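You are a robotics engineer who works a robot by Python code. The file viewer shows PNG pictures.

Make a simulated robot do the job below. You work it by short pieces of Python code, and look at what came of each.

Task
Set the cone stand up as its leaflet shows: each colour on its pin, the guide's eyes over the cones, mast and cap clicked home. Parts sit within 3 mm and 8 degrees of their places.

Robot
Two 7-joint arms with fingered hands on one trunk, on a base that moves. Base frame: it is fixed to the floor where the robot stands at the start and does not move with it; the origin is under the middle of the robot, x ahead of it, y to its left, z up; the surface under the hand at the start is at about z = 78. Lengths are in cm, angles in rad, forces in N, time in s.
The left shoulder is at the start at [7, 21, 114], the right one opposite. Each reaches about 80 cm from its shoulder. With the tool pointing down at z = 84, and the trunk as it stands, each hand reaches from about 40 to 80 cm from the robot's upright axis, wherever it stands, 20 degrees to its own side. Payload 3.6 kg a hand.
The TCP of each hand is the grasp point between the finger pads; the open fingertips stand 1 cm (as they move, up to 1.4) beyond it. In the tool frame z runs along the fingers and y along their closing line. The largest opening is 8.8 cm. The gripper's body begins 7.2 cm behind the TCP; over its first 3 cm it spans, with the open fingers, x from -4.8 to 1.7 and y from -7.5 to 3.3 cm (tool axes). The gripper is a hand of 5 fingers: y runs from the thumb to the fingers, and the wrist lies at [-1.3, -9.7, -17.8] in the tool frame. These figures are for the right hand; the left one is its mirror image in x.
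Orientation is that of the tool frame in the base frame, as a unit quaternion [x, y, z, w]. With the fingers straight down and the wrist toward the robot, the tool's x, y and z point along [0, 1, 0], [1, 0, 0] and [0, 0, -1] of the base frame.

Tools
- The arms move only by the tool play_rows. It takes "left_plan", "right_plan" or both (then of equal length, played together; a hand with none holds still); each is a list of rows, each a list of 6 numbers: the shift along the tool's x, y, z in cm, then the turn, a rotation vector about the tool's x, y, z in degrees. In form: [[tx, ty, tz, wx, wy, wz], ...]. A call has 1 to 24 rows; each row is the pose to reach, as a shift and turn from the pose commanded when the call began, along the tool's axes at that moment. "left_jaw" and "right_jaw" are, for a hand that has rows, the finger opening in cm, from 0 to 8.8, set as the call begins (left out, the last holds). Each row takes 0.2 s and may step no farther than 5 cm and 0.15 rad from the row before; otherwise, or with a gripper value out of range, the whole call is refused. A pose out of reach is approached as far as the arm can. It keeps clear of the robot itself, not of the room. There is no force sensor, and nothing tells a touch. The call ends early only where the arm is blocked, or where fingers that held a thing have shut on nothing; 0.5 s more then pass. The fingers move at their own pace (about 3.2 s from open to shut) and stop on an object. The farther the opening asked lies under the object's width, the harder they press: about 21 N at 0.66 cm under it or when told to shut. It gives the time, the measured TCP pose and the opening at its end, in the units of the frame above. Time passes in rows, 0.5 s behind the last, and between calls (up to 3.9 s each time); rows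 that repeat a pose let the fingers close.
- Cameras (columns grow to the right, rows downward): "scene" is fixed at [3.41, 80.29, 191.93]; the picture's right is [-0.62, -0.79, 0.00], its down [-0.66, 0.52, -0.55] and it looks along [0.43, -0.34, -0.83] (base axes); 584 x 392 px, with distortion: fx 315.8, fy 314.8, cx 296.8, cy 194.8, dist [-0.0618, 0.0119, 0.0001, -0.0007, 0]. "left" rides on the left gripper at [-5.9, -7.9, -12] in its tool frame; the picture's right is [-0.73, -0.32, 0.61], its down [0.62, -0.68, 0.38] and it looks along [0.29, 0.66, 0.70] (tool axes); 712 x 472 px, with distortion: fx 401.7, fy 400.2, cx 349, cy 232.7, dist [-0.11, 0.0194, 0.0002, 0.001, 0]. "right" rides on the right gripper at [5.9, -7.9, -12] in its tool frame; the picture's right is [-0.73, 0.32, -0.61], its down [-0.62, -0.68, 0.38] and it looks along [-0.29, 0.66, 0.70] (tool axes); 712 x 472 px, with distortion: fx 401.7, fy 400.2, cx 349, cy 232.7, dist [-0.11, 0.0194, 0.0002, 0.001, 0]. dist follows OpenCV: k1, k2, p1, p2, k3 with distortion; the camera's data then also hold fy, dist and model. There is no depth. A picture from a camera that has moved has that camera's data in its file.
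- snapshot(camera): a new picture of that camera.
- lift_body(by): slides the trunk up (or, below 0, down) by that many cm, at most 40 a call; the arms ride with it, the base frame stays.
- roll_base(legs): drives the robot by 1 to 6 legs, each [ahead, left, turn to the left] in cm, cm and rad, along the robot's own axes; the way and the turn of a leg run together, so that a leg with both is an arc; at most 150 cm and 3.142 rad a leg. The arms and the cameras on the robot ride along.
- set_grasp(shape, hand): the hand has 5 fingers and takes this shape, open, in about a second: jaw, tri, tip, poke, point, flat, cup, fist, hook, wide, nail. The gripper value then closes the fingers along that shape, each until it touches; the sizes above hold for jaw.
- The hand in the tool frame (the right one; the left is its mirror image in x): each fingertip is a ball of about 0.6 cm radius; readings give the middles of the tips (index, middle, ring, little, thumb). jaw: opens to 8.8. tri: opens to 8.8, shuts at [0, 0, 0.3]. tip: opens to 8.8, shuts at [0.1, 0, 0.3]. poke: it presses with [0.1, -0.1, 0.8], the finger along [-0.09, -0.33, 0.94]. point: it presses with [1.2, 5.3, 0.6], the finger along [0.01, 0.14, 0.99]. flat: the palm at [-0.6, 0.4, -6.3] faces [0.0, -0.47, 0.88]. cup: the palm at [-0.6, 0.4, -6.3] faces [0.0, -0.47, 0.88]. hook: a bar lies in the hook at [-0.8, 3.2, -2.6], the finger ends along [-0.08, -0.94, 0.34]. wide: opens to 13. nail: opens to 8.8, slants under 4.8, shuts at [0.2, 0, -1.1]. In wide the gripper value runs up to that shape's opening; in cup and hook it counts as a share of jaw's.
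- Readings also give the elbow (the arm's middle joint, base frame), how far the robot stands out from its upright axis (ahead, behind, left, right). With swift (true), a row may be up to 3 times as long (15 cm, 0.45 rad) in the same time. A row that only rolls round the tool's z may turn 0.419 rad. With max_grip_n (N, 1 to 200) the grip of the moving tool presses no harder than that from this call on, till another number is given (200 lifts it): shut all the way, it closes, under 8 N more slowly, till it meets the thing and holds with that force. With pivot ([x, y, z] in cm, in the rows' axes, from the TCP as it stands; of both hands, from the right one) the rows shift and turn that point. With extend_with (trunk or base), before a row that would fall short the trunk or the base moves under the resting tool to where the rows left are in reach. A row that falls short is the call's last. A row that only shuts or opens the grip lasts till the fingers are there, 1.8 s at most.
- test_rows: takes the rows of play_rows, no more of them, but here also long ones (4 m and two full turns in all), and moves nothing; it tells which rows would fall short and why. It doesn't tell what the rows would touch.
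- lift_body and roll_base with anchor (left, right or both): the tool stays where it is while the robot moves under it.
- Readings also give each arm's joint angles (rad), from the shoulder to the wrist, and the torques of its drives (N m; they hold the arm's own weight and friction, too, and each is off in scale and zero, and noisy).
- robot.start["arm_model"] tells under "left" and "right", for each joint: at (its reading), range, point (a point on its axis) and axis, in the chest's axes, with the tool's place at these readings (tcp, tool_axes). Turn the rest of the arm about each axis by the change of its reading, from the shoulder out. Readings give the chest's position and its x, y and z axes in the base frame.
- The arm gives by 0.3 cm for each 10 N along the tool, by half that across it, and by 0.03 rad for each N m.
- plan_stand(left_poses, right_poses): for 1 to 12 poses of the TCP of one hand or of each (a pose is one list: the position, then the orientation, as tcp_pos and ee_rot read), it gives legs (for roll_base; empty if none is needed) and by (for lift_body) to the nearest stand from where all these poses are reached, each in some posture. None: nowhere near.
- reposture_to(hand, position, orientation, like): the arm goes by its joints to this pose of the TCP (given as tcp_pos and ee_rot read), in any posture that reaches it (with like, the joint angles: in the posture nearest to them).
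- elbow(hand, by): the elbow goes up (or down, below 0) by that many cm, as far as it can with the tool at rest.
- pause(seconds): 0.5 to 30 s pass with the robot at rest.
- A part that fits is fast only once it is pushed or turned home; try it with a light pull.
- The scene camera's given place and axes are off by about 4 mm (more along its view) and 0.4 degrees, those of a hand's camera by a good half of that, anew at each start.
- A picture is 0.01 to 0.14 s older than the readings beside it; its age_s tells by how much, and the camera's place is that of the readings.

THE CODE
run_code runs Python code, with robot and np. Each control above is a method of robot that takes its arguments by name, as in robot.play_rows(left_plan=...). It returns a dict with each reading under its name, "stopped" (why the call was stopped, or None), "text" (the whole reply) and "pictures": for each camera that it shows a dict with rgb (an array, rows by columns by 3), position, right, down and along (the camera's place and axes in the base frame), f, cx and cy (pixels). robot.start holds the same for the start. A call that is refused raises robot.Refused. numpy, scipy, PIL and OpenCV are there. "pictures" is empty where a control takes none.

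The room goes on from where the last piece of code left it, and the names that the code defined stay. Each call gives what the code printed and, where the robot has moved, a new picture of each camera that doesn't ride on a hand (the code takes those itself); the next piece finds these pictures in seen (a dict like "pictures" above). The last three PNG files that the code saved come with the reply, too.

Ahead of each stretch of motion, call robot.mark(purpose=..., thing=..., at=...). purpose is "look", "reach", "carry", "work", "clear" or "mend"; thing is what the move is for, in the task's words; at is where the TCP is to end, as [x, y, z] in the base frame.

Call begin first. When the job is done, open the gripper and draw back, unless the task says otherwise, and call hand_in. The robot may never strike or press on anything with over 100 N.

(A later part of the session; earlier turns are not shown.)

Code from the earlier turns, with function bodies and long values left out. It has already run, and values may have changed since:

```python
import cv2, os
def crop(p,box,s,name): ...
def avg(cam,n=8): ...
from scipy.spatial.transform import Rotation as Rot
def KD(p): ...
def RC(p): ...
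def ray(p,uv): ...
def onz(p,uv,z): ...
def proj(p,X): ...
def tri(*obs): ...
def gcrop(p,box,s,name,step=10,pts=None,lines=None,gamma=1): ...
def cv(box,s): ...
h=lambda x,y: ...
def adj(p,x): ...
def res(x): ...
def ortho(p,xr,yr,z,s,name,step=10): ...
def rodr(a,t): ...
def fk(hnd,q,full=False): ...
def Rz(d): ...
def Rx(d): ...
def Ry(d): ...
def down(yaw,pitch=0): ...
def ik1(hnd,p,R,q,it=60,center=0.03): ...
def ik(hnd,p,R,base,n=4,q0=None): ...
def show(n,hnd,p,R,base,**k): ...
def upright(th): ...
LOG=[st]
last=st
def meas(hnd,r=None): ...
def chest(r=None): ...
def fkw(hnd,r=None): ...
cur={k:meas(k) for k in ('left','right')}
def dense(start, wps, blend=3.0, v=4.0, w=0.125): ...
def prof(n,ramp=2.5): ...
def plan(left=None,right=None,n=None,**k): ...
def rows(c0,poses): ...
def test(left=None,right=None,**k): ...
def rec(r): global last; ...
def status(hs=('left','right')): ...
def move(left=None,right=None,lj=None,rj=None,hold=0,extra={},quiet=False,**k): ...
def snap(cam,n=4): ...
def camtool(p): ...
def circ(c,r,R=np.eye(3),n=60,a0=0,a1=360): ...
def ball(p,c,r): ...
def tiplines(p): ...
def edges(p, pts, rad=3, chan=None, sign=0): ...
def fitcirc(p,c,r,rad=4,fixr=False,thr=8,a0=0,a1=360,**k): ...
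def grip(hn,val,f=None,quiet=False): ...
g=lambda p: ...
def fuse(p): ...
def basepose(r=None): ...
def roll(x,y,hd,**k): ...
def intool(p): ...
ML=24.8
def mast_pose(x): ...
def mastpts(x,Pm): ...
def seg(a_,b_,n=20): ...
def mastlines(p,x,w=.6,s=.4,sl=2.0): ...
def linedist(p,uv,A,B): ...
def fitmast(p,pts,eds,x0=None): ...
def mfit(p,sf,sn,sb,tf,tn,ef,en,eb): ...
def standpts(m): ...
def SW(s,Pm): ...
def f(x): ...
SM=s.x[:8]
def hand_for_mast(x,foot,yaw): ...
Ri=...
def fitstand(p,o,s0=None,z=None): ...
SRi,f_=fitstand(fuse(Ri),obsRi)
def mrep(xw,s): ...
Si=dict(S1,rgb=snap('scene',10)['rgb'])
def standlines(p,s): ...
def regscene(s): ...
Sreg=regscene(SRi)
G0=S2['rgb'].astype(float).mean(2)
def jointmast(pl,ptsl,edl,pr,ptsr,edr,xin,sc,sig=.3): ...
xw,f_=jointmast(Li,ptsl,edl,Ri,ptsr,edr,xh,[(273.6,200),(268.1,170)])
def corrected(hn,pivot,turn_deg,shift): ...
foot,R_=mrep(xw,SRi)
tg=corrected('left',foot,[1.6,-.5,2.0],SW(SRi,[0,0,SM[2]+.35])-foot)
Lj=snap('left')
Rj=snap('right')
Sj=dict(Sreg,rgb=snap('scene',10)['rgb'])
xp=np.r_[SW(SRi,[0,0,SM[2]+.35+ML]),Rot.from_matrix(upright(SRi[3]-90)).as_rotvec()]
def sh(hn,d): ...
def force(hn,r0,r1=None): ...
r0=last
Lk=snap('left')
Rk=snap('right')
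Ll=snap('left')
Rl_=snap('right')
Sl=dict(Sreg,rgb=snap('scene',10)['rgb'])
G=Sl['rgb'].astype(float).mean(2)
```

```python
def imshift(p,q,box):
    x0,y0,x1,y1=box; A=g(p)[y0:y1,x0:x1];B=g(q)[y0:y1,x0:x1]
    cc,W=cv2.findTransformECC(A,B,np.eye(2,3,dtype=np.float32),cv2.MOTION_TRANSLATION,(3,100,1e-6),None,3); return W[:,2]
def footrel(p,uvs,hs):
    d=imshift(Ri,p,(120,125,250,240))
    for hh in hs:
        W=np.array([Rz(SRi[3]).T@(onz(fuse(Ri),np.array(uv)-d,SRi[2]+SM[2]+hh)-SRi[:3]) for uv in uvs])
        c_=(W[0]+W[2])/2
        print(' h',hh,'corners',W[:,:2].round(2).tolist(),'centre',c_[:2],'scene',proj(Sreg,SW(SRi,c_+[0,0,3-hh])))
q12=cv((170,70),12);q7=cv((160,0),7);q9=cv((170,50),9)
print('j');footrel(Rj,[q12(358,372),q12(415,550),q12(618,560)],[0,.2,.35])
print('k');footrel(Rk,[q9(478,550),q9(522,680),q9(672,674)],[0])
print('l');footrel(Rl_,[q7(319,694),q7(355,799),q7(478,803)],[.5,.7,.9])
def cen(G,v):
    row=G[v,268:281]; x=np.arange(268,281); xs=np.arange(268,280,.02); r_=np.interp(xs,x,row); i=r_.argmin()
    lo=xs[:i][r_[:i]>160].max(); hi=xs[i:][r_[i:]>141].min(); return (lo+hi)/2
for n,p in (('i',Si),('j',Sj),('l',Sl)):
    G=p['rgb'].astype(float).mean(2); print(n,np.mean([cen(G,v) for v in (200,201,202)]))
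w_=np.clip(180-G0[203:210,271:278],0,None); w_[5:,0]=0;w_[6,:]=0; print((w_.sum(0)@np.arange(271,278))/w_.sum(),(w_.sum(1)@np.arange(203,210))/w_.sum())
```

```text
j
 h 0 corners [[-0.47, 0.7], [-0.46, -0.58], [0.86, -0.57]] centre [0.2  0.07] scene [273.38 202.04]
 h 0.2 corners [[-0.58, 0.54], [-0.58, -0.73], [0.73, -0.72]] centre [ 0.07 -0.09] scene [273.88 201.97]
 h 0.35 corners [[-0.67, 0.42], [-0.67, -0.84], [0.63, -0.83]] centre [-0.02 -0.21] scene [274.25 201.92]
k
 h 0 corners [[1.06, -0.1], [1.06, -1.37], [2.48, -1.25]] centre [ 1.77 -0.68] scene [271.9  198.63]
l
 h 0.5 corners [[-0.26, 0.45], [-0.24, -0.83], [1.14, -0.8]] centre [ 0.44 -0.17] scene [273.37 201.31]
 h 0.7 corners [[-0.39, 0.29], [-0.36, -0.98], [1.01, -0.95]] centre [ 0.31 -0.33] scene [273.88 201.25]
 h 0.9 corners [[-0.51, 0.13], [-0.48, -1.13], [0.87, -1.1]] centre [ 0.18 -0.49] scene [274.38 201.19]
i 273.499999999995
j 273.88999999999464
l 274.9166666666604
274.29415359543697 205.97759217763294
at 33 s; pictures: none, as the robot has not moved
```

```python
robot.mark(purpose='carry',thing='mast',at=[60.9,47,96])
foot=SW(SRi,[.09,-.6,SM[2]+1.05])
move(left=[corrected('left',foot,[.8,.1,0],SW(SRi,[-.04,.03,SM[2]+.35])-foot)],n=4)
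rm=last
Lm=snap('left');Rm=snap('right');Sm=dict(Sreg,rgb=snap('scene',10)['rgb'])
gcrop(Rm,(170,70,250,150),12,'a.png',20)
G=Sm['rgb'].astype(float).mean(2); print(np.mean([cen(G,v) for v in (200,201,202)]))
print([p['position'] for p in (Lj,Lk,Ll,Lm)])
```

```text
left cmd [60.85 46.95 99.07] meas-cmd [-0.08 -0.    0.4 ] [ 0.11 -0.14  0.71] fk-cmd [-0.2  -0.15  0.43] [ 0.21 -0.26  0.56] open 0.44
  q [0.829, 0.812, -1.126, 1.733, 0.408, 0.187, 2.101] tau [9.83, 2.59, 5.85, 2.38, 0.08, 0.53, -0.04] elbow [24.04, 79.16, 99.16]
  tips [[-0.97, 0.48, 0.32], [0.87, 0.82, 0.26], [2.35, 0.91, 0.09], [3.63, 0.41, -0.93], [0.09, -1.37, 0.33]]
t 34.1 base [6.28, 34.3, 0.15] chest [6.39, 34.3, 114.17]
Traceback (most recent call last):
  File "code25", line 8, in <module>
    G=Sm['rgb'].astype(float).mean(2); print(np.mean([cen(G,v) for v in (200,201,202)]))
                                                      ~~~^^^^^
  File "code24", line 17, in cen
    lo=xs[:i][r_[:i]>160].max(); hi=xs[i:][r_[i:]>141].min(); return (lo+hi)/2
ValueError: zero-size array to reduction operation maximum which has no identity
at 34 s; pictures: scene, a.png
```

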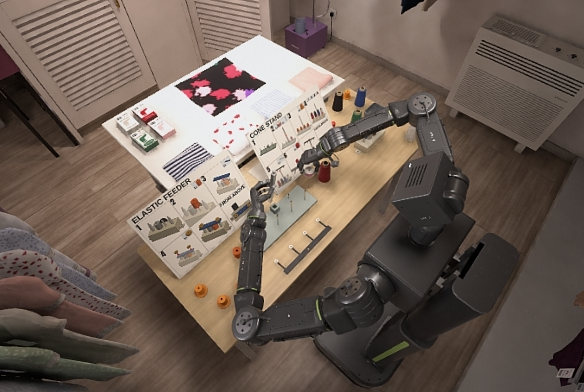

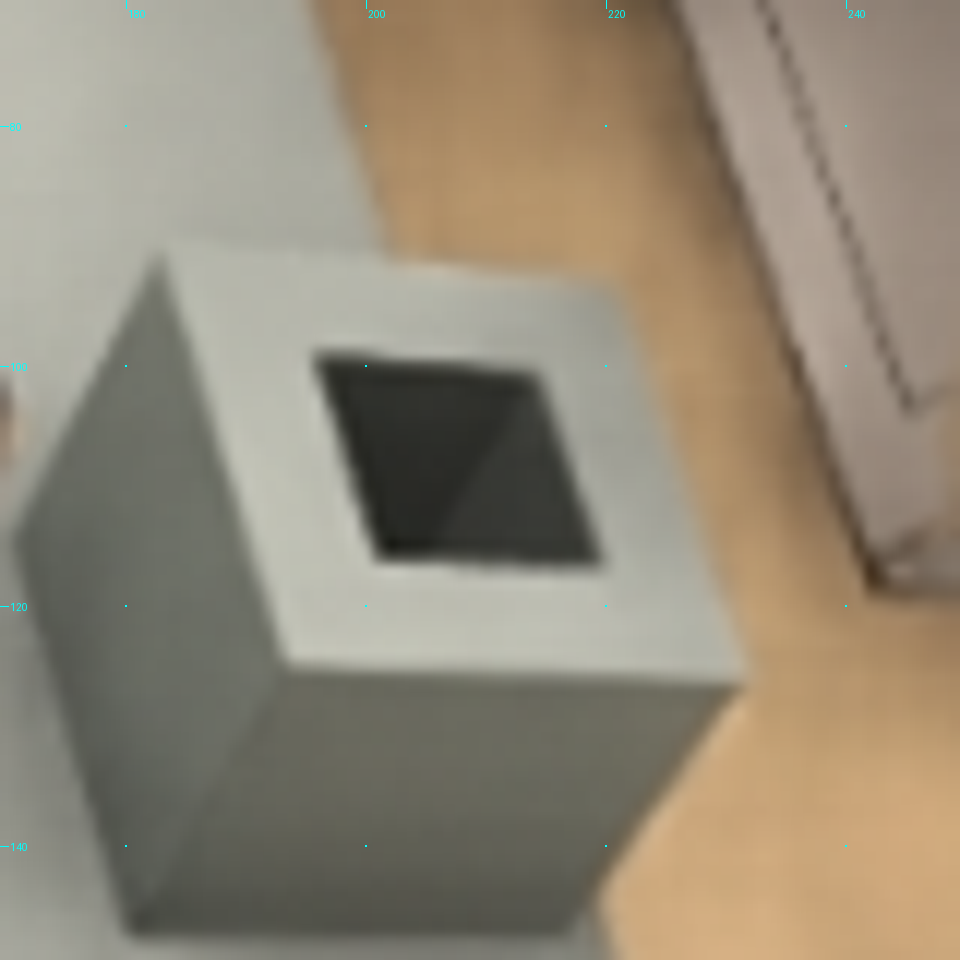

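```python
gcrop(Rm,(0,0,712,472),2,'a.png',50);gcrop(Lm,(0,0,712,472),2,'b.png',50);gcrop(Sm,(245,155,320,245),12,'c.png',10)
print(last['text'])
```

```text
clock: 34.1
left_tcp_pos: [60.77, 46.95, 99.47]
left_ee_rot: [0.503, 0.498, -0.414, 0.572]
left_opening: 0.44
left_shape: jaw
left_fingertips: [[-0.97, 0.48, 0.32], [0.87, 0.82, 0.26], [2.35, 0.91, 0.09], [3.63, 0.41, -0.93], [0.09, -1.37, 0.33]]
left_joint angles: [0.829, 0.812, -1.126, 1.733, 0.408, 0.187, 2.101]
left_joint torques: [9.83, 2.59, 5.85, 2.38, 0.08, 0.53, -0.04]
left_elbow: [24.04, 79.16, 99.16]
right_tcp_pos: [60.59, 29.62, 92.6]
right_ee_rot: [0.357, 0.934, 0.002, 0.002]
right_opening: 2.96
right_shape: tri
right_fingertips: [[0.84, 1.85, 0.31], [-0.8, 1.9, 0.32], [-2.04, -0.43, -5.56], [-3.01, -0.44, -5.96], [0.02, -2.48, 0.26]]
right_joint angles: [1.904, 0.826, -2.114, 1.913, 1.358, -0.625, 0.531]
right_joint torques: [11.5, -2.13, 6.16, -1.16, -0.16, 0.39, 0.06]
right_elbow: [40.72, -2.6, 120.0]
left joints allow a turn about the tool's z of: [1.396, -0.873]
trunk travel left (down, up): [-67.6, 26.4]
robot x, y, heading: [6.28, 34.3, 0.15]
stands out: [60.4, 26.7, 49.0, 49.4]
chest position: [6.39, 34.3, 114.17]
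chest axes: [[0.9881, 0.1536, -0.003], [-0.1536, 0.9881, 0.0], [0.003, 0.0005, 1.0]]
at 34 s; pictures: a.png, b.png, c.png
```

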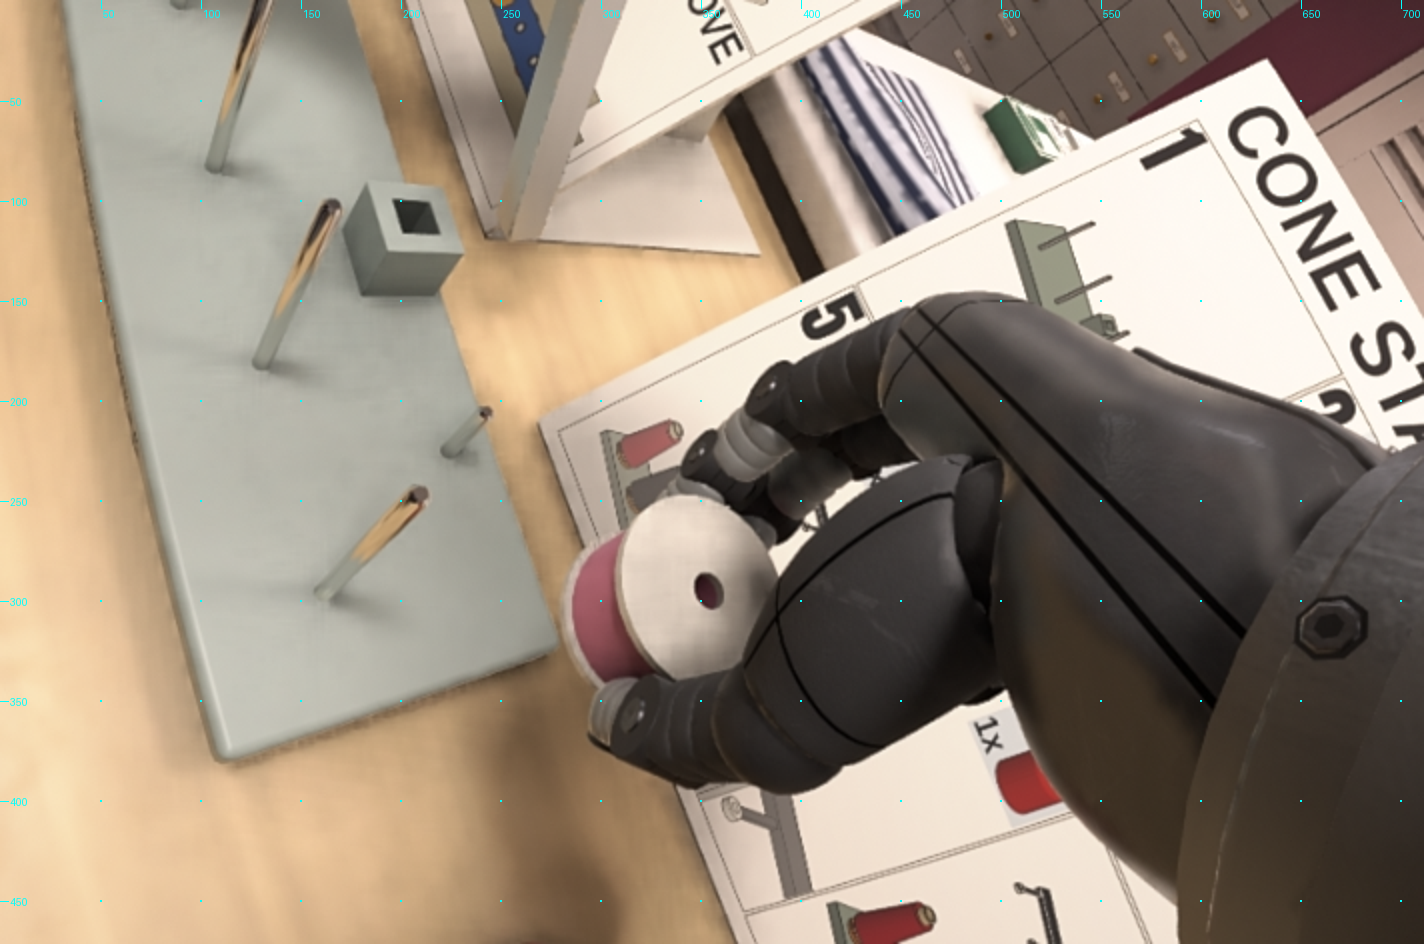

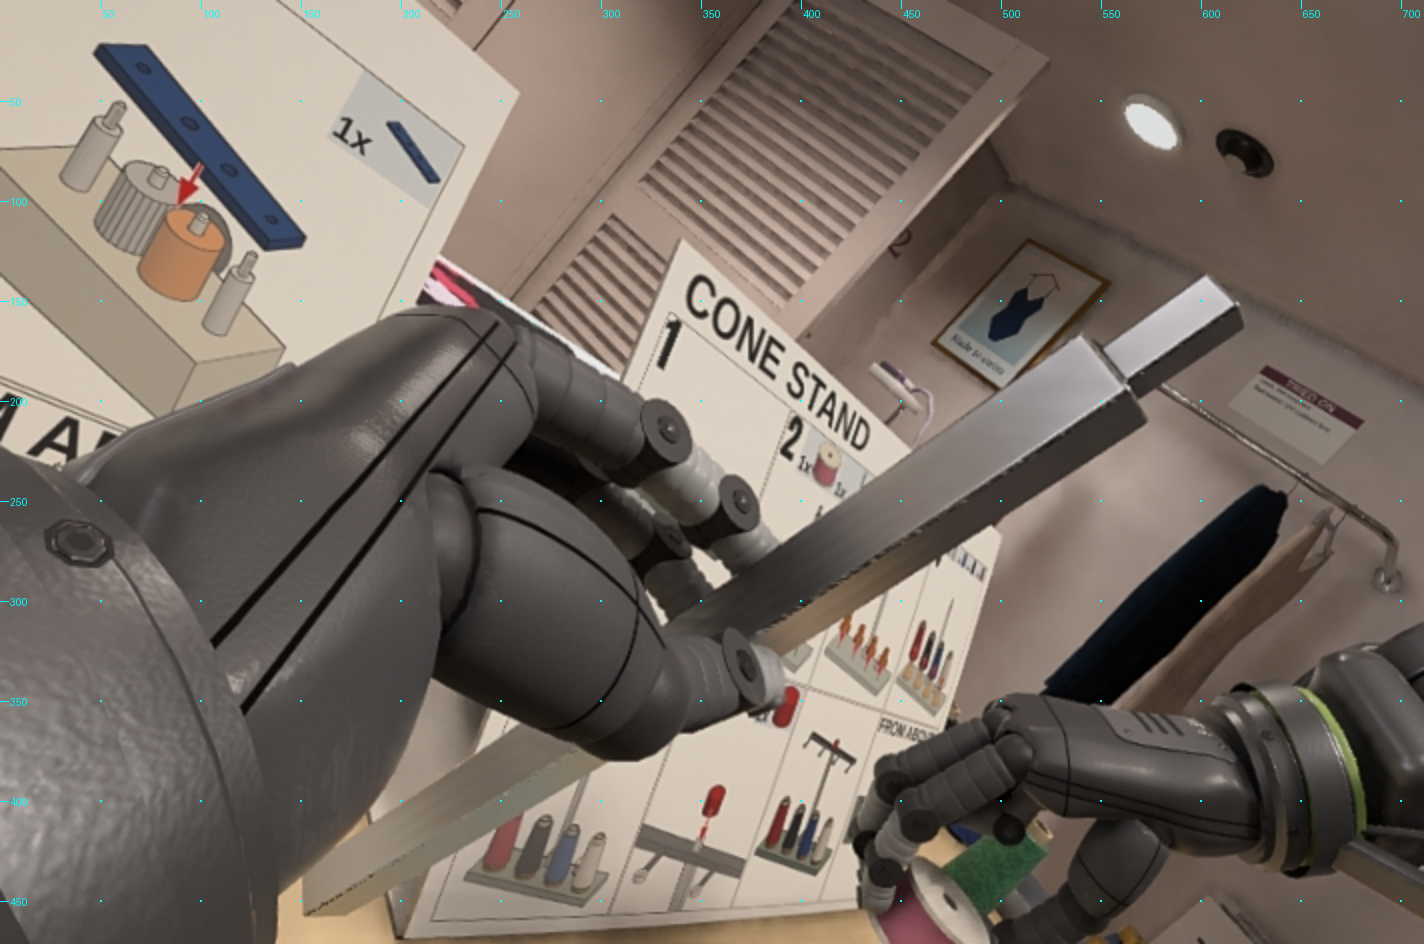

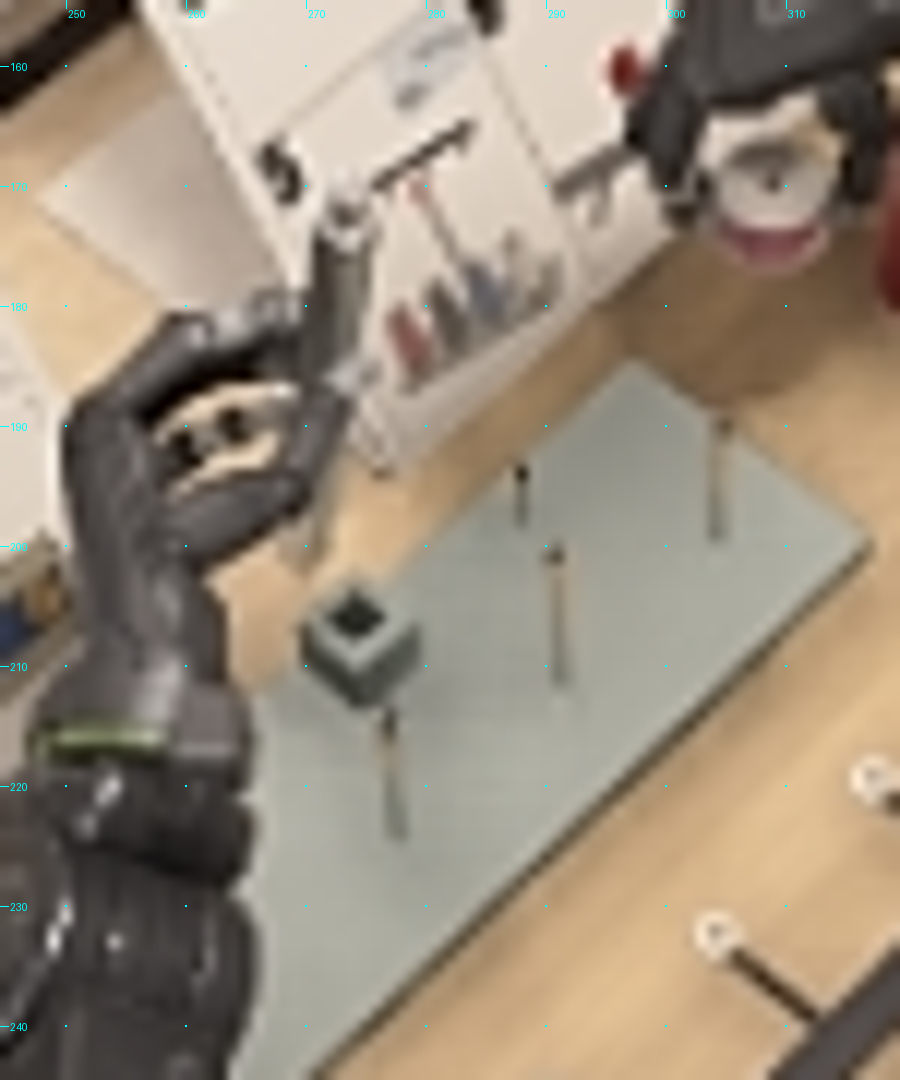

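```python
for r in LOG: print(r['clock'],r['left_opening'],[r['left_fingertips'][i] for i in (0,1,2,4)],'|',r['right_opening'],[r['right_fingertips'][i] for i in (0,1,4)])
print([p['position'] for p in (Lj,Lk,Ll,Lm)])
Ln=snap('left'); print(np.abs(Ln['rgb'].astype(float)-Lm['rgb']).mean())
xm=mfit(Lm,(1083,336),(1125,385),(1147,422),(1207,275),(1236,304),[(537,734),(304,881)],[(763,634),(577,753),(304,905)],[(600,763),(342,912)])
```

```text
0.0 8.78 [[-0.47, 4.9, 0.25], [0.9, 5.04, 0.24], [2.3, 5.07, 0.02], [0.0, -5.0, 0.16]] | 8.76 [[0.48, 4.89, 0.21], [-0.91, 4.95, 0.24], [0.02, -4.98, 0.11]]
0.9 8.78 [[-0.47, 4.9, 0.25], [0.9, 5.04, 0.24], [2.3, 5.07, 0.02], [0.0, -5.0, 0.16]] | 8.66 [[0.71, 4.89, 0.21], [-0.75, 5.0, 0.28], [0.02, -4.98, 0.11]]
3.5 8.78 [[-0.47, 4.9, 0.25], [0.9, 5.04, 0.24], [2.3, 5.07, 0.02], [0.0, -5.0, 0.16]] | 5.69 [[0.66, 3.44, 0.26], [-0.73, 3.36, 0.26], [0.03, -3.51, 0.24]]
5.8 8.78 [[-0.47, 4.9, 0.25], [0.9, 5.04, 0.24], [2.3, 5.07, 0.02], [0.0, -5.0, 0.16]] | 5.69 [[0.66, 3.44, 0.26], [-0.73, 3.36, 0.26], [0.03, -3.51, 0.24]]
7.8 8.78 [[-0.47, 4.9, 0.25], [0.9, 5.04, 0.24], [2.3, 5.07, 0.02], [0.0, -5.0, 0.16]] | 3.11 [[0.78, 2.01, 0.3], [-0.64, 1.91, 0.29], [0.05, -2.52, 0.22]]
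13.8 3.59 [[-0.52, 2.39, 0.33], [0.9, 2.33, 0.36], [2.27, 2.38, -0.02], [0.05, -2.44, 0.21]] | 3.08 [[0.78, 2.01, 0.3], [-0.64, 1.91, 0.29], [0.14, -2.46, 0.21]]
15.3 3.57 [[-0.52, 2.39, 0.33], [0.9, 2.33, 0.36], [2.27, 2.38, -0.02], [0.05, -2.44, 0.21]] | 3.05 [[0.83, 1.86, 0.32], [-0.64, 1.91, 0.29], [-0.01, -2.47, 0.21]]
17.3 0.62 [[-0.71, 0.77, 0.34], [1.0, 0.8, 0.3], [2.28, 0.74, 0.12], [0.01, -1.25, 0.2]] | 3.06 [[0.64, 2.05, 0.34], [-0.64, 1.91, 0.29], [-0.01, -2.47, 0.21]]
19.3 0.6 [[-0.71, 0.77, 0.34], [1.0, 0.8, 0.3], [2.28, 0.74, 0.12], [-0.12, -1.28, 0.16]] | 3.06 [[0.64, 2.05, 0.34], [-0.64, 1.91, 0.29], [-0.01, -2.47, 0.21]]
23.4 0.54 [[-0.58, 0.79, 0.33], [0.95, 0.66, 0.31], [2.25, 0.67, -0.12], [0.05, -1.35, 0.18]] | 2.9 [[0.7, 1.94, 0.3], [-0.85, 1.84, 0.33], [0.08, -2.45, 0.25]]
26.1 0.54 [[-0.15, 0.82, 0.27], [0.95, 0.66, 0.31], [2.26, 0.64, -0.13], [0.16, -1.24, 0.2]] | 2.9 [[0.7, 1.94, 0.3], [-0.85, 1.84, 0.33], [0.08, -2.45, 0.25]]
28.6 0.59 [[-0.15, 0.82, 0.27], [0.95, 0.66, 0.31], [2.26, 0.64, -0.13], [0.09, -1.24, 0.11]] | 2.9 [[0.7, 1.94, 0.3], [-0.85, 1.84, 0.33], [0.08, -2.45, 0.25]]
30.0 0.52 [[-0.27, 0.72, 0.32], [0.95, 0.66, 0.31], [2.26, 0.64, -0.13], [0.09, -1.24, 0.11]] | 2.83 [[0.7, 1.94, 0.3], [-0.7, 1.94, 0.51], [0.08, -2.45, 0.25]]
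31.6 0.52 [[-0.78, 0.79, 0.31], [0.95, 0.86, 0.3], [2.32, 0.79, 0.01], [-0.19, -1.38, 0.24]] | 2.97 [[0.7, 1.94, 0.3], [-0.81, 1.92, 0.34], [0.09, -2.58, 0.26]]
32.8 0.48 [[-0.33, 0.84, 0.31], [0.81, 0.68, 0.25], [2.35, 0.6, -0.08], [-0.23, -1.3, 0.31]] | 2.94 [[0.84, 1.85, 0.31], [-0.72, 1.94, 0.27], [0.0, -2.52, 0.37]]
34.1 0.44 [[-0.97, 0.48, 0.32], [0.87, 0.82, 0.26], [2.35, 0.91, 0.09], [0.09, -1.37, 0.33]] | 2.96 [[0.84, 1.85, 0.31], [-0.8, 1.9, 0.32], [0.02, -2.48, 0.26]]
[array([ 50.79,  57.34, 104.11]), array([ 50.61,  57.4 , 103.3 ]), array([ 50.22,  57.38, 104.26]), array([ 50.32,  57.64, 103.86])]
5.051733201612391
[-8.   -0.9   0.18] [ 2.27 -3.42  5.96] foot [[16.62  1.64  1.71]] [ 0.2  1.3  0.1  1.7 -0.1 -0.3 -0.7 -1.1  1.5  0.1 -5.  -1.1 -1.4 -1.3
  4.9  2.2  3.2  1.4  0.7  0.3]
at 34 s; pictures: none, as the robot has not moved
```

```python
Lo=snap('left');Ro=snap('right')
print(np.abs(Lo['rgb'].astype(float)-Ln['rgb']).mean(),Lo['rgb'].mean(),Ln['rgb'].mean(),Lm['rgb'].mean())
print(robot.snapshot(camera='left').get('taken'))
gcrop(Lo,(0,0,712,472),2,'a.png',50,lines=mastlines(intool(Lm),xm));gcrop(Ro,(150,0,330,170),6,'b.png',20)
```

```text
0.8235524582619184 113.03222501269599 113.79062321462578 108.74001281501936
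at 34 s; pictures: a.png, b.png
```

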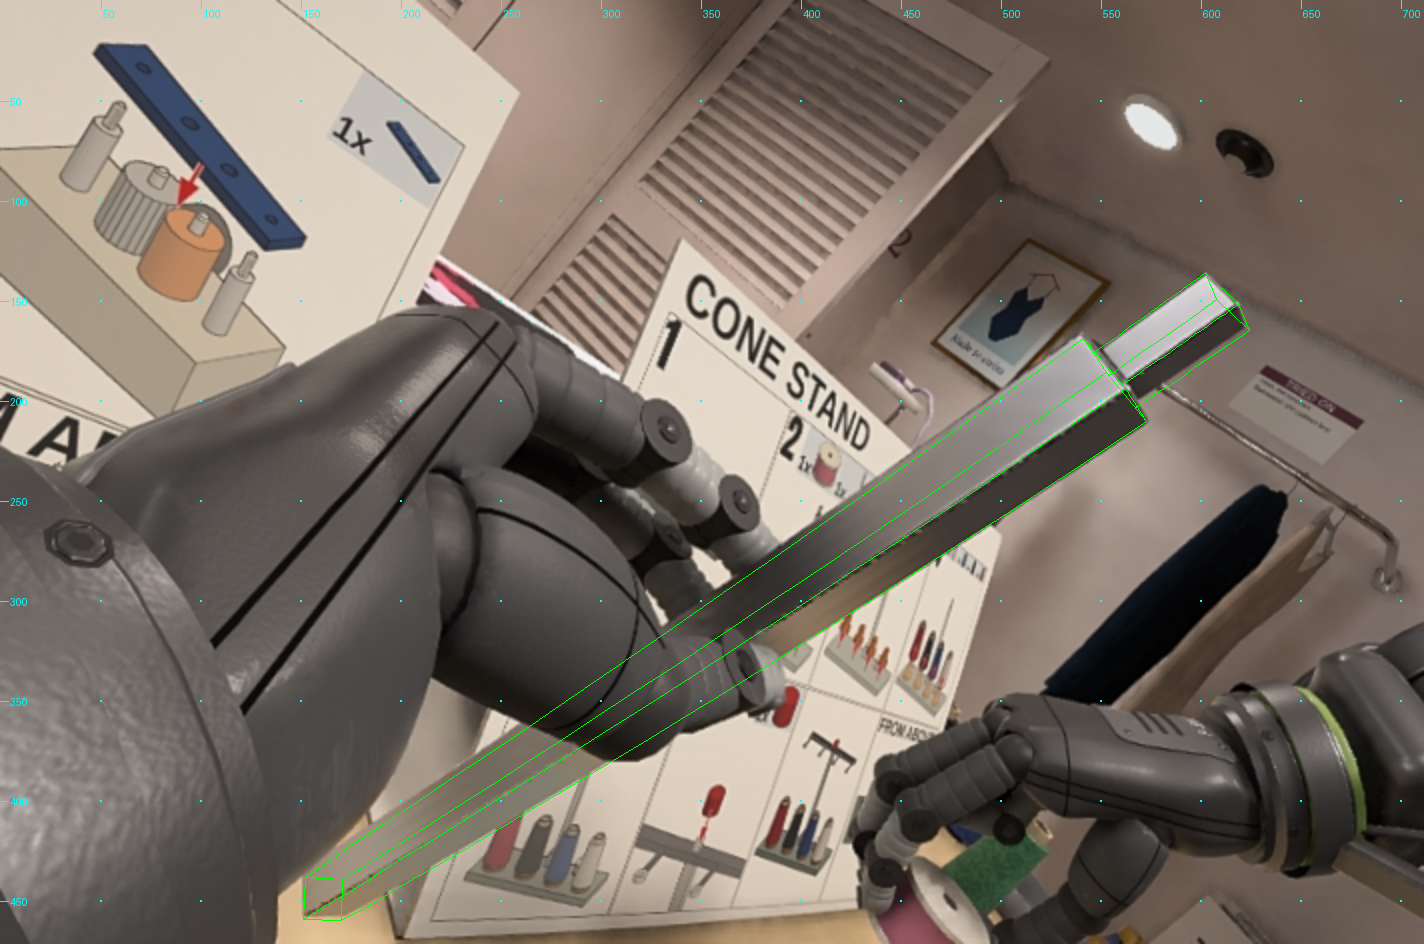

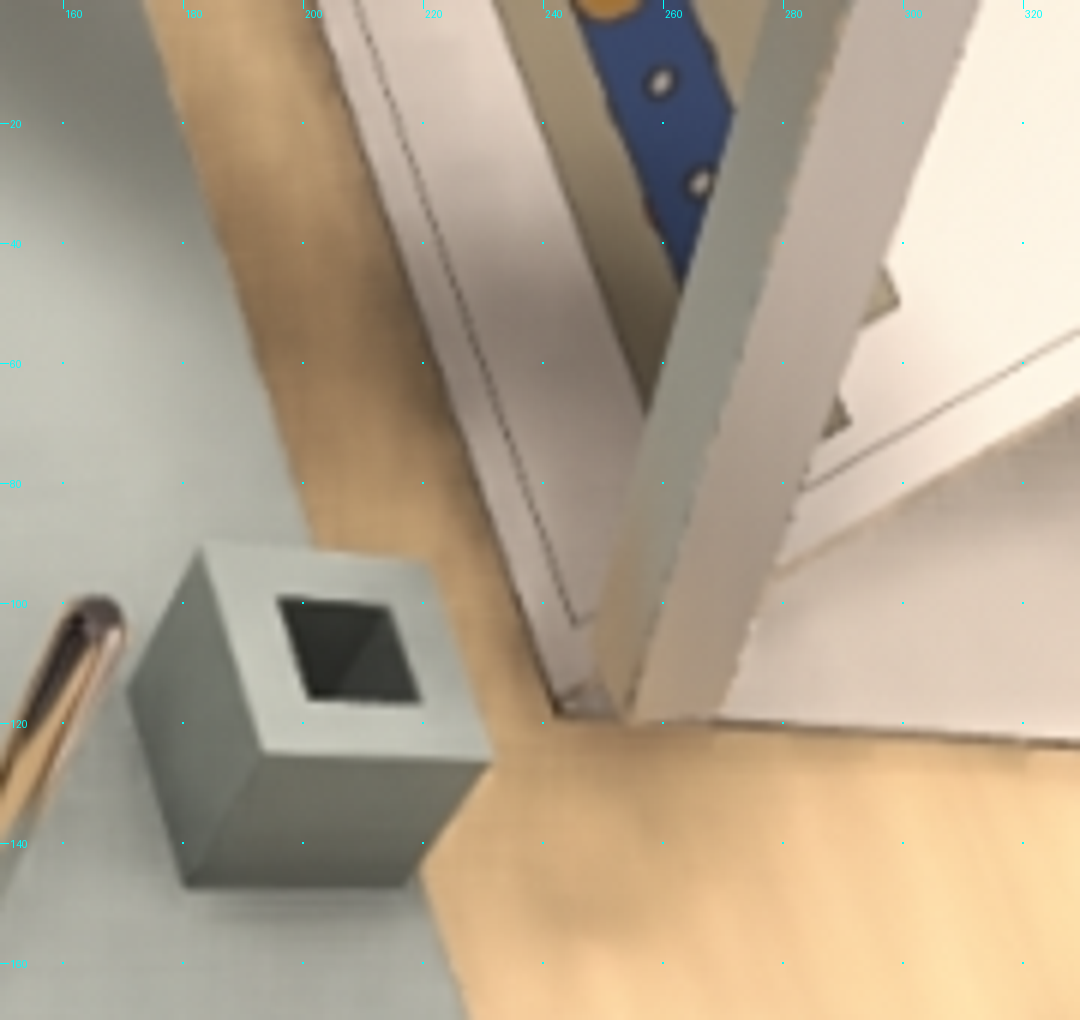

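```python
q6=cv((150,0),6)
def alignR(p):
    return imshift(Ri,p,(120,125,215,240))
d=alignR(Ro); print(d)
ptsl=[([0,.6,-.6],h(1083,336)),([0,-.6,-.6],h(1125,385)),([0,-.6,.6],h(1147,422)),([ML,-.6,.6],h(342,913)),([ML,.6,-.6],h(304,880))]
edl=[((1,-1),h(537,734)),((1,-1),h(872,472)),((-1,-1),h(763,634)),((-1,-1),h(577,753)),((-1,1),h(600,763)),((-1,1),h(990,524))]
ptsr=[([ML,-.6,-.6],q6(592,640)-d),([ML,-.6,.6],q6(626,724)-d),([ML,.6,.6],q6(722,718)-d)]
edr=[((-1,-1),q6(768,3)-d),((-1,-1),q6(682,285)-d),((-1,1),q6(848,3)-d),((-1,1),q6(745,345)-d),((1,1),q6(978,3)-d),((1,1),q6(863,325)-d)]
Rx_=dict(Ri,rgb=Ro['rgb'])
xw,f_=jointmast(Lo,ptsl,edl,Rx_,ptsr,edr,xm,[(270.3,200.3),(273.1,176.2)]); print(f_.round(1),xw[6:9],xw[12]); foot,R_=mrep(xw,SRi)
turn=Rot.from_matrix(upright(SRi[3]-90)@R_.T).as_rotvec(degrees=True)
tg=corrected('left',foot,turn,SW(SRi,[0,0,SM[2]+.9])-foot); print(tg[0],cur['left'][0])
mid=corrected('left',foot,turn*.4,(SW(SRi,[0,0,SM[2]])-foot)*.4*np.array([1,1,0])+[0,0,SRi[2]+SM[2]+1.2-foot[2]])
test(left=[mid,tg])
```

```text
[-0.27 -0.86]
[-1.4 -1.7  0.3  0.8  0.  -1.   1.1  3.4 -0.3 -0.3 -5.2  2.9 -0.5  0.1
  2.6 -0.1 -0.2  0.9 -0.   0.3  0.2 -1.1  0.5  1.6  0.2 -0.8 -0.2 -0.6
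 -3.   1.3 -0.7  1.4  1.4 -1.9  1.7 -0.1 -0.3 -0. ] [-0.2   0.43  0.42] 1.0712409721903136
foot [64.86 46.2  83.65] rel mouth [ 3.36 -0.99  1.18] turn needed [ 2.31 15.11 -0.59]
[61.65 46.77 99.33] [60.85 46.95 99.07]
4 rows: every row is in reach
left fingertips at the last pose, as now bent (base frame): [[62.2, 46.6, 100.4], [62.3, 46.8, 98.6], [62.2, 47.2, 97.2], [61.5, 48.2, 96.0], [60.2, 46.4, 99.4]]
at 34 s; pictures: scene
```

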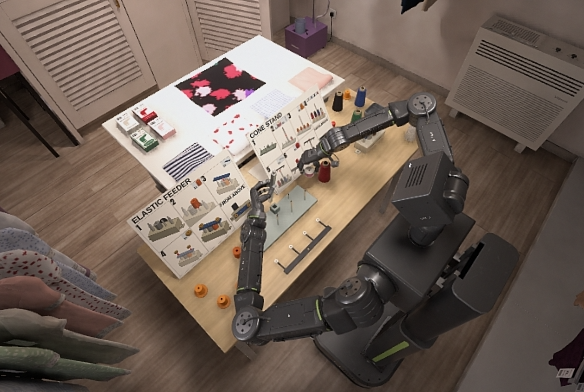

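```python
robot.mark(purpose='mend',thing='mast',at=[float(x) for x in tg[0]])
move(left=[mid,tg],n=7,blend=1)
def cen(G,v):
    row=G[v,268:281]; x=np.arange(268,281); xs=np.arange(268,280,.02); r_=np.interp(xs,x,row); i=r_.argmin()
    try: return (xs[:i][r_[:i]>160].max()+xs[i:][r_[i:]>141].min())/2
    except: return np.nan
def look():
    global Lp,Rp,Sp
    Lp=snap('left');Rp=snap('right');Sp=dict(Sreg,rgb=snap('scene',10)['rgb'])
    gcrop(Rp,(170,70,250,150),12,'a.png',20)
    gcrop(Lp,(0,0,712,472),2,'b.png',50,lines=mastlines(intool(Lm),xm))
    gcrop(Sp,(245,155,320,245),8,'c.png',10,lines=mastlines(Sj,xp))
    G=Sp['rgb'].astype(float).mean(2); print('scene centre',np.mean([cen(G,v) for v in (200,201,202)]),Lp['position'])
look(); rm=last
```

```text
left cmd [61.65 46.77 99.33] meas-cmd [-0.07  0.23  0.28] [-0.1  -0.4   0.59] fk-cmd [-0.23  0.08  0.44] [-0.01 -0.48  0.75] open 0.48
  q [1.169, 0.88, -1.468, 1.773, 0.517, 0.058, 2.351] tau [10.42, 1.93, 6.39, 1.28, 0.05, 0.47, -0.05] elbow [26.19, 81.09, 105.82]
  tips [[-0.67, 0.8, 0.28], [0.96, 0.75, 0.35], [2.28, 0.81, -0.17], [3.63, 0.41, -0.93], [0.06, -1.28, 0.36]]
t 36.1 base [6.28, 34.3, 0.15] chest [6.4, 34.31, 114.17]
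scene centre 273.04333333332875 [ 52.69  57.47 107.09]
at 36 s; pictures: scene, a.png, b.png, c.png
```

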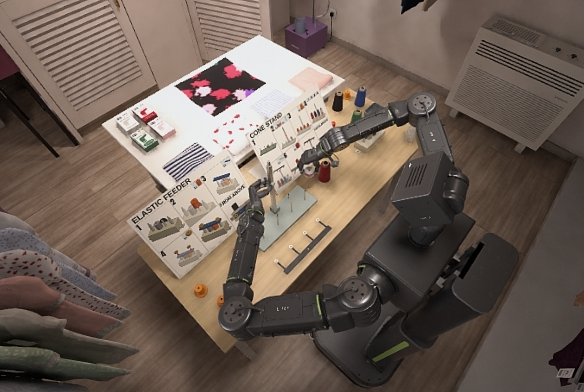

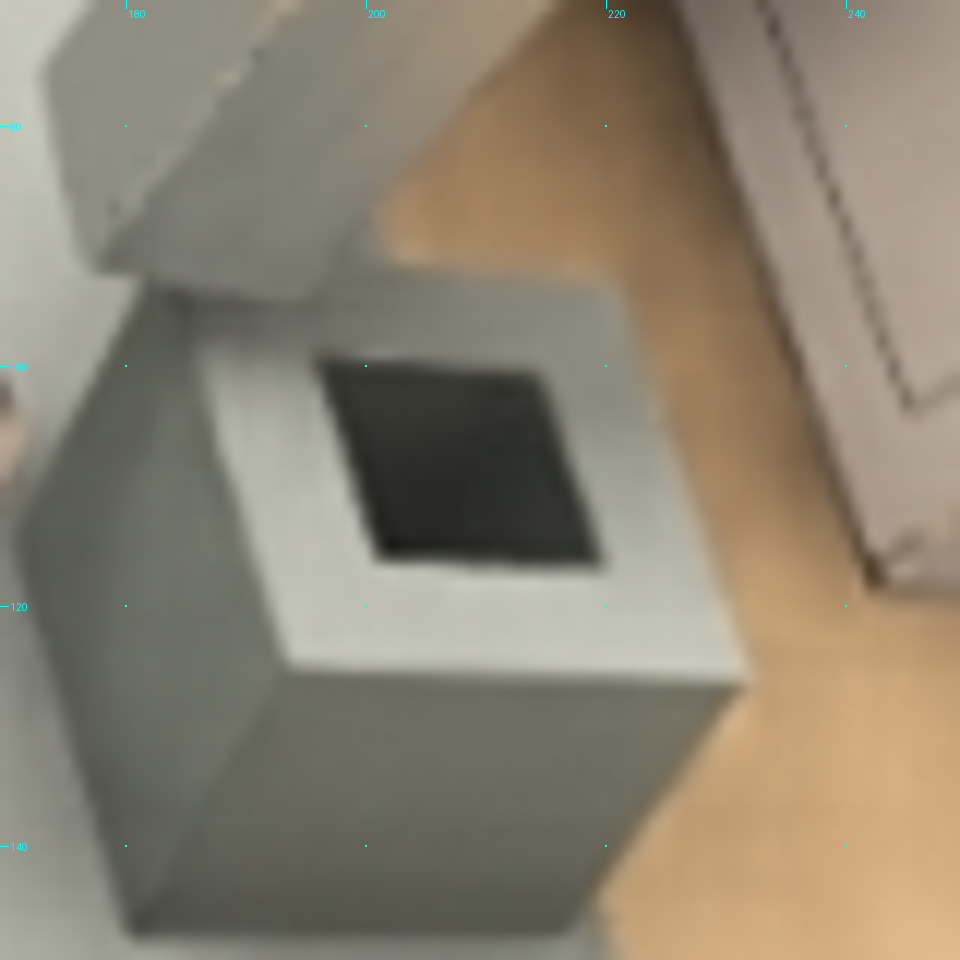

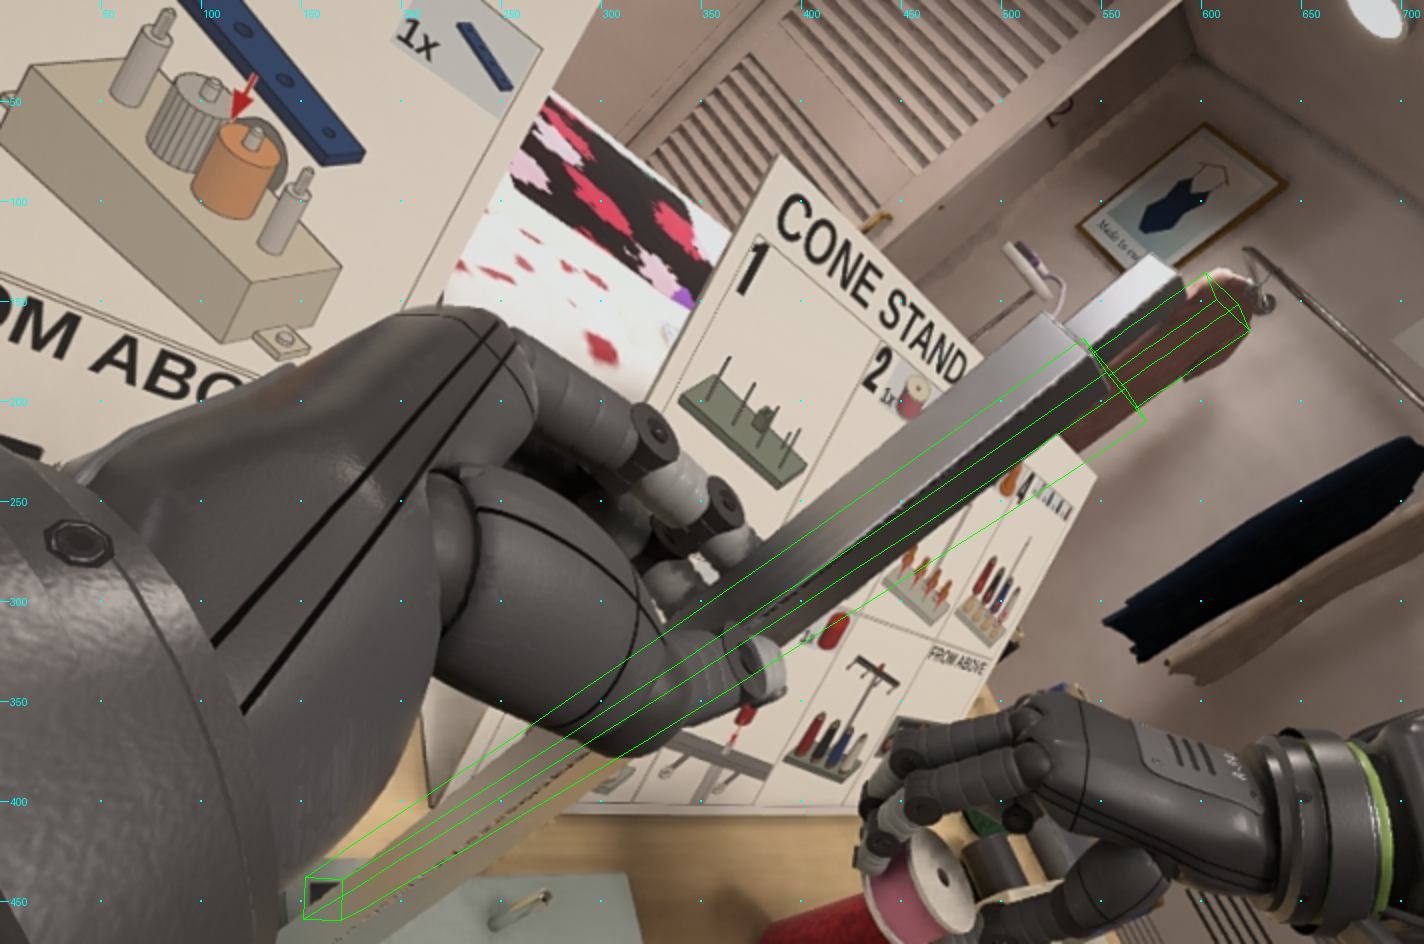

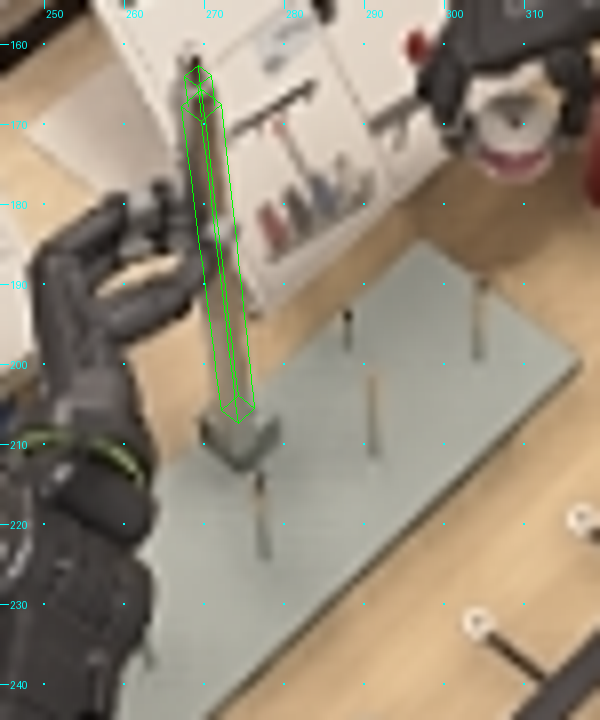

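```python
def footrel(p,uvs,hs):
    d=alignR(p)
    for hh in hs:
        W=np.array([Rz(SRi[3]).T@(onz(fuse(Ri),np.array(uv)-d,SRi[2]+SM[2]+hh)-SRi[:3]) for uv in uvs])
        c_=(W[0]+W[2])/2
        print(' h',hh,'corners',W[:,:2].round(2).tolist(),'centre',c_[:2],'scene',proj(Sreg,SW(SRi,c_+[0,0,3.7-hh])))
footrel(Rp,[q12(42,72),q12(88,270),q12(305,302)],[.5,.9,1.3])
foot=SW(SRi,[-1.6,1.05,SM[2]+.9])
move(left=[corrected('left',foot,[-1.5,-6.0,0],SW(SRi,[0,0,SM[2]+.8])-foot)],n=5,extra={'max_grip_n':9})
look()
```

```text
h 0.5 corners [[-2.16, 2.25], [-2.24, 0.83], [-0.96, 0.72]] centre [-1.56  1.49] scene [273.88 205.93]
 h 0.9 corners [[-2.37, 1.89], [-2.45, 0.5], [-1.19, 0.4]] centre [-1.78  1.15] scene [274.9 205.7]
 h 1.3 corners [[-2.58, 1.54], [-2.66, 0.17], [-1.42, 0.07]] centre [-2.   0.8] scene [275.92 205.47]
left cmd [61.69 46.41 99.35] meas-cmd [-0.18  0.28  0.28] [-0.1  -0.23  0.59] fk-cmd [-0.26  0.06  0.4 ] [ 0.06 -0.27  0.53] open 0.5
  q [1.021, 0.846, -1.316, 1.747, 0.473, 0.105, 2.253] tau [9.83, 1.93, 6.41, 1.55, -0.02, 0.58, -0.07] elbow [25.94, 79.92, 102.97]
  tips [[-0.51, 0.91, 0.41], [0.85, 0.71, 0.33], [2.33, 0.79, -0.1], [3.63, 0.41, -0.93], [0.02, -1.4, 0.28]]
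t 37.5 base [6.28, 34.3, 0.15] chest [6.4, 34.31, 114.17]
scene centre 274.1466666666611 [ 52.11  57.16 105.76]
at 37 s; pictures: scene, a.png, b.png, c.png
```

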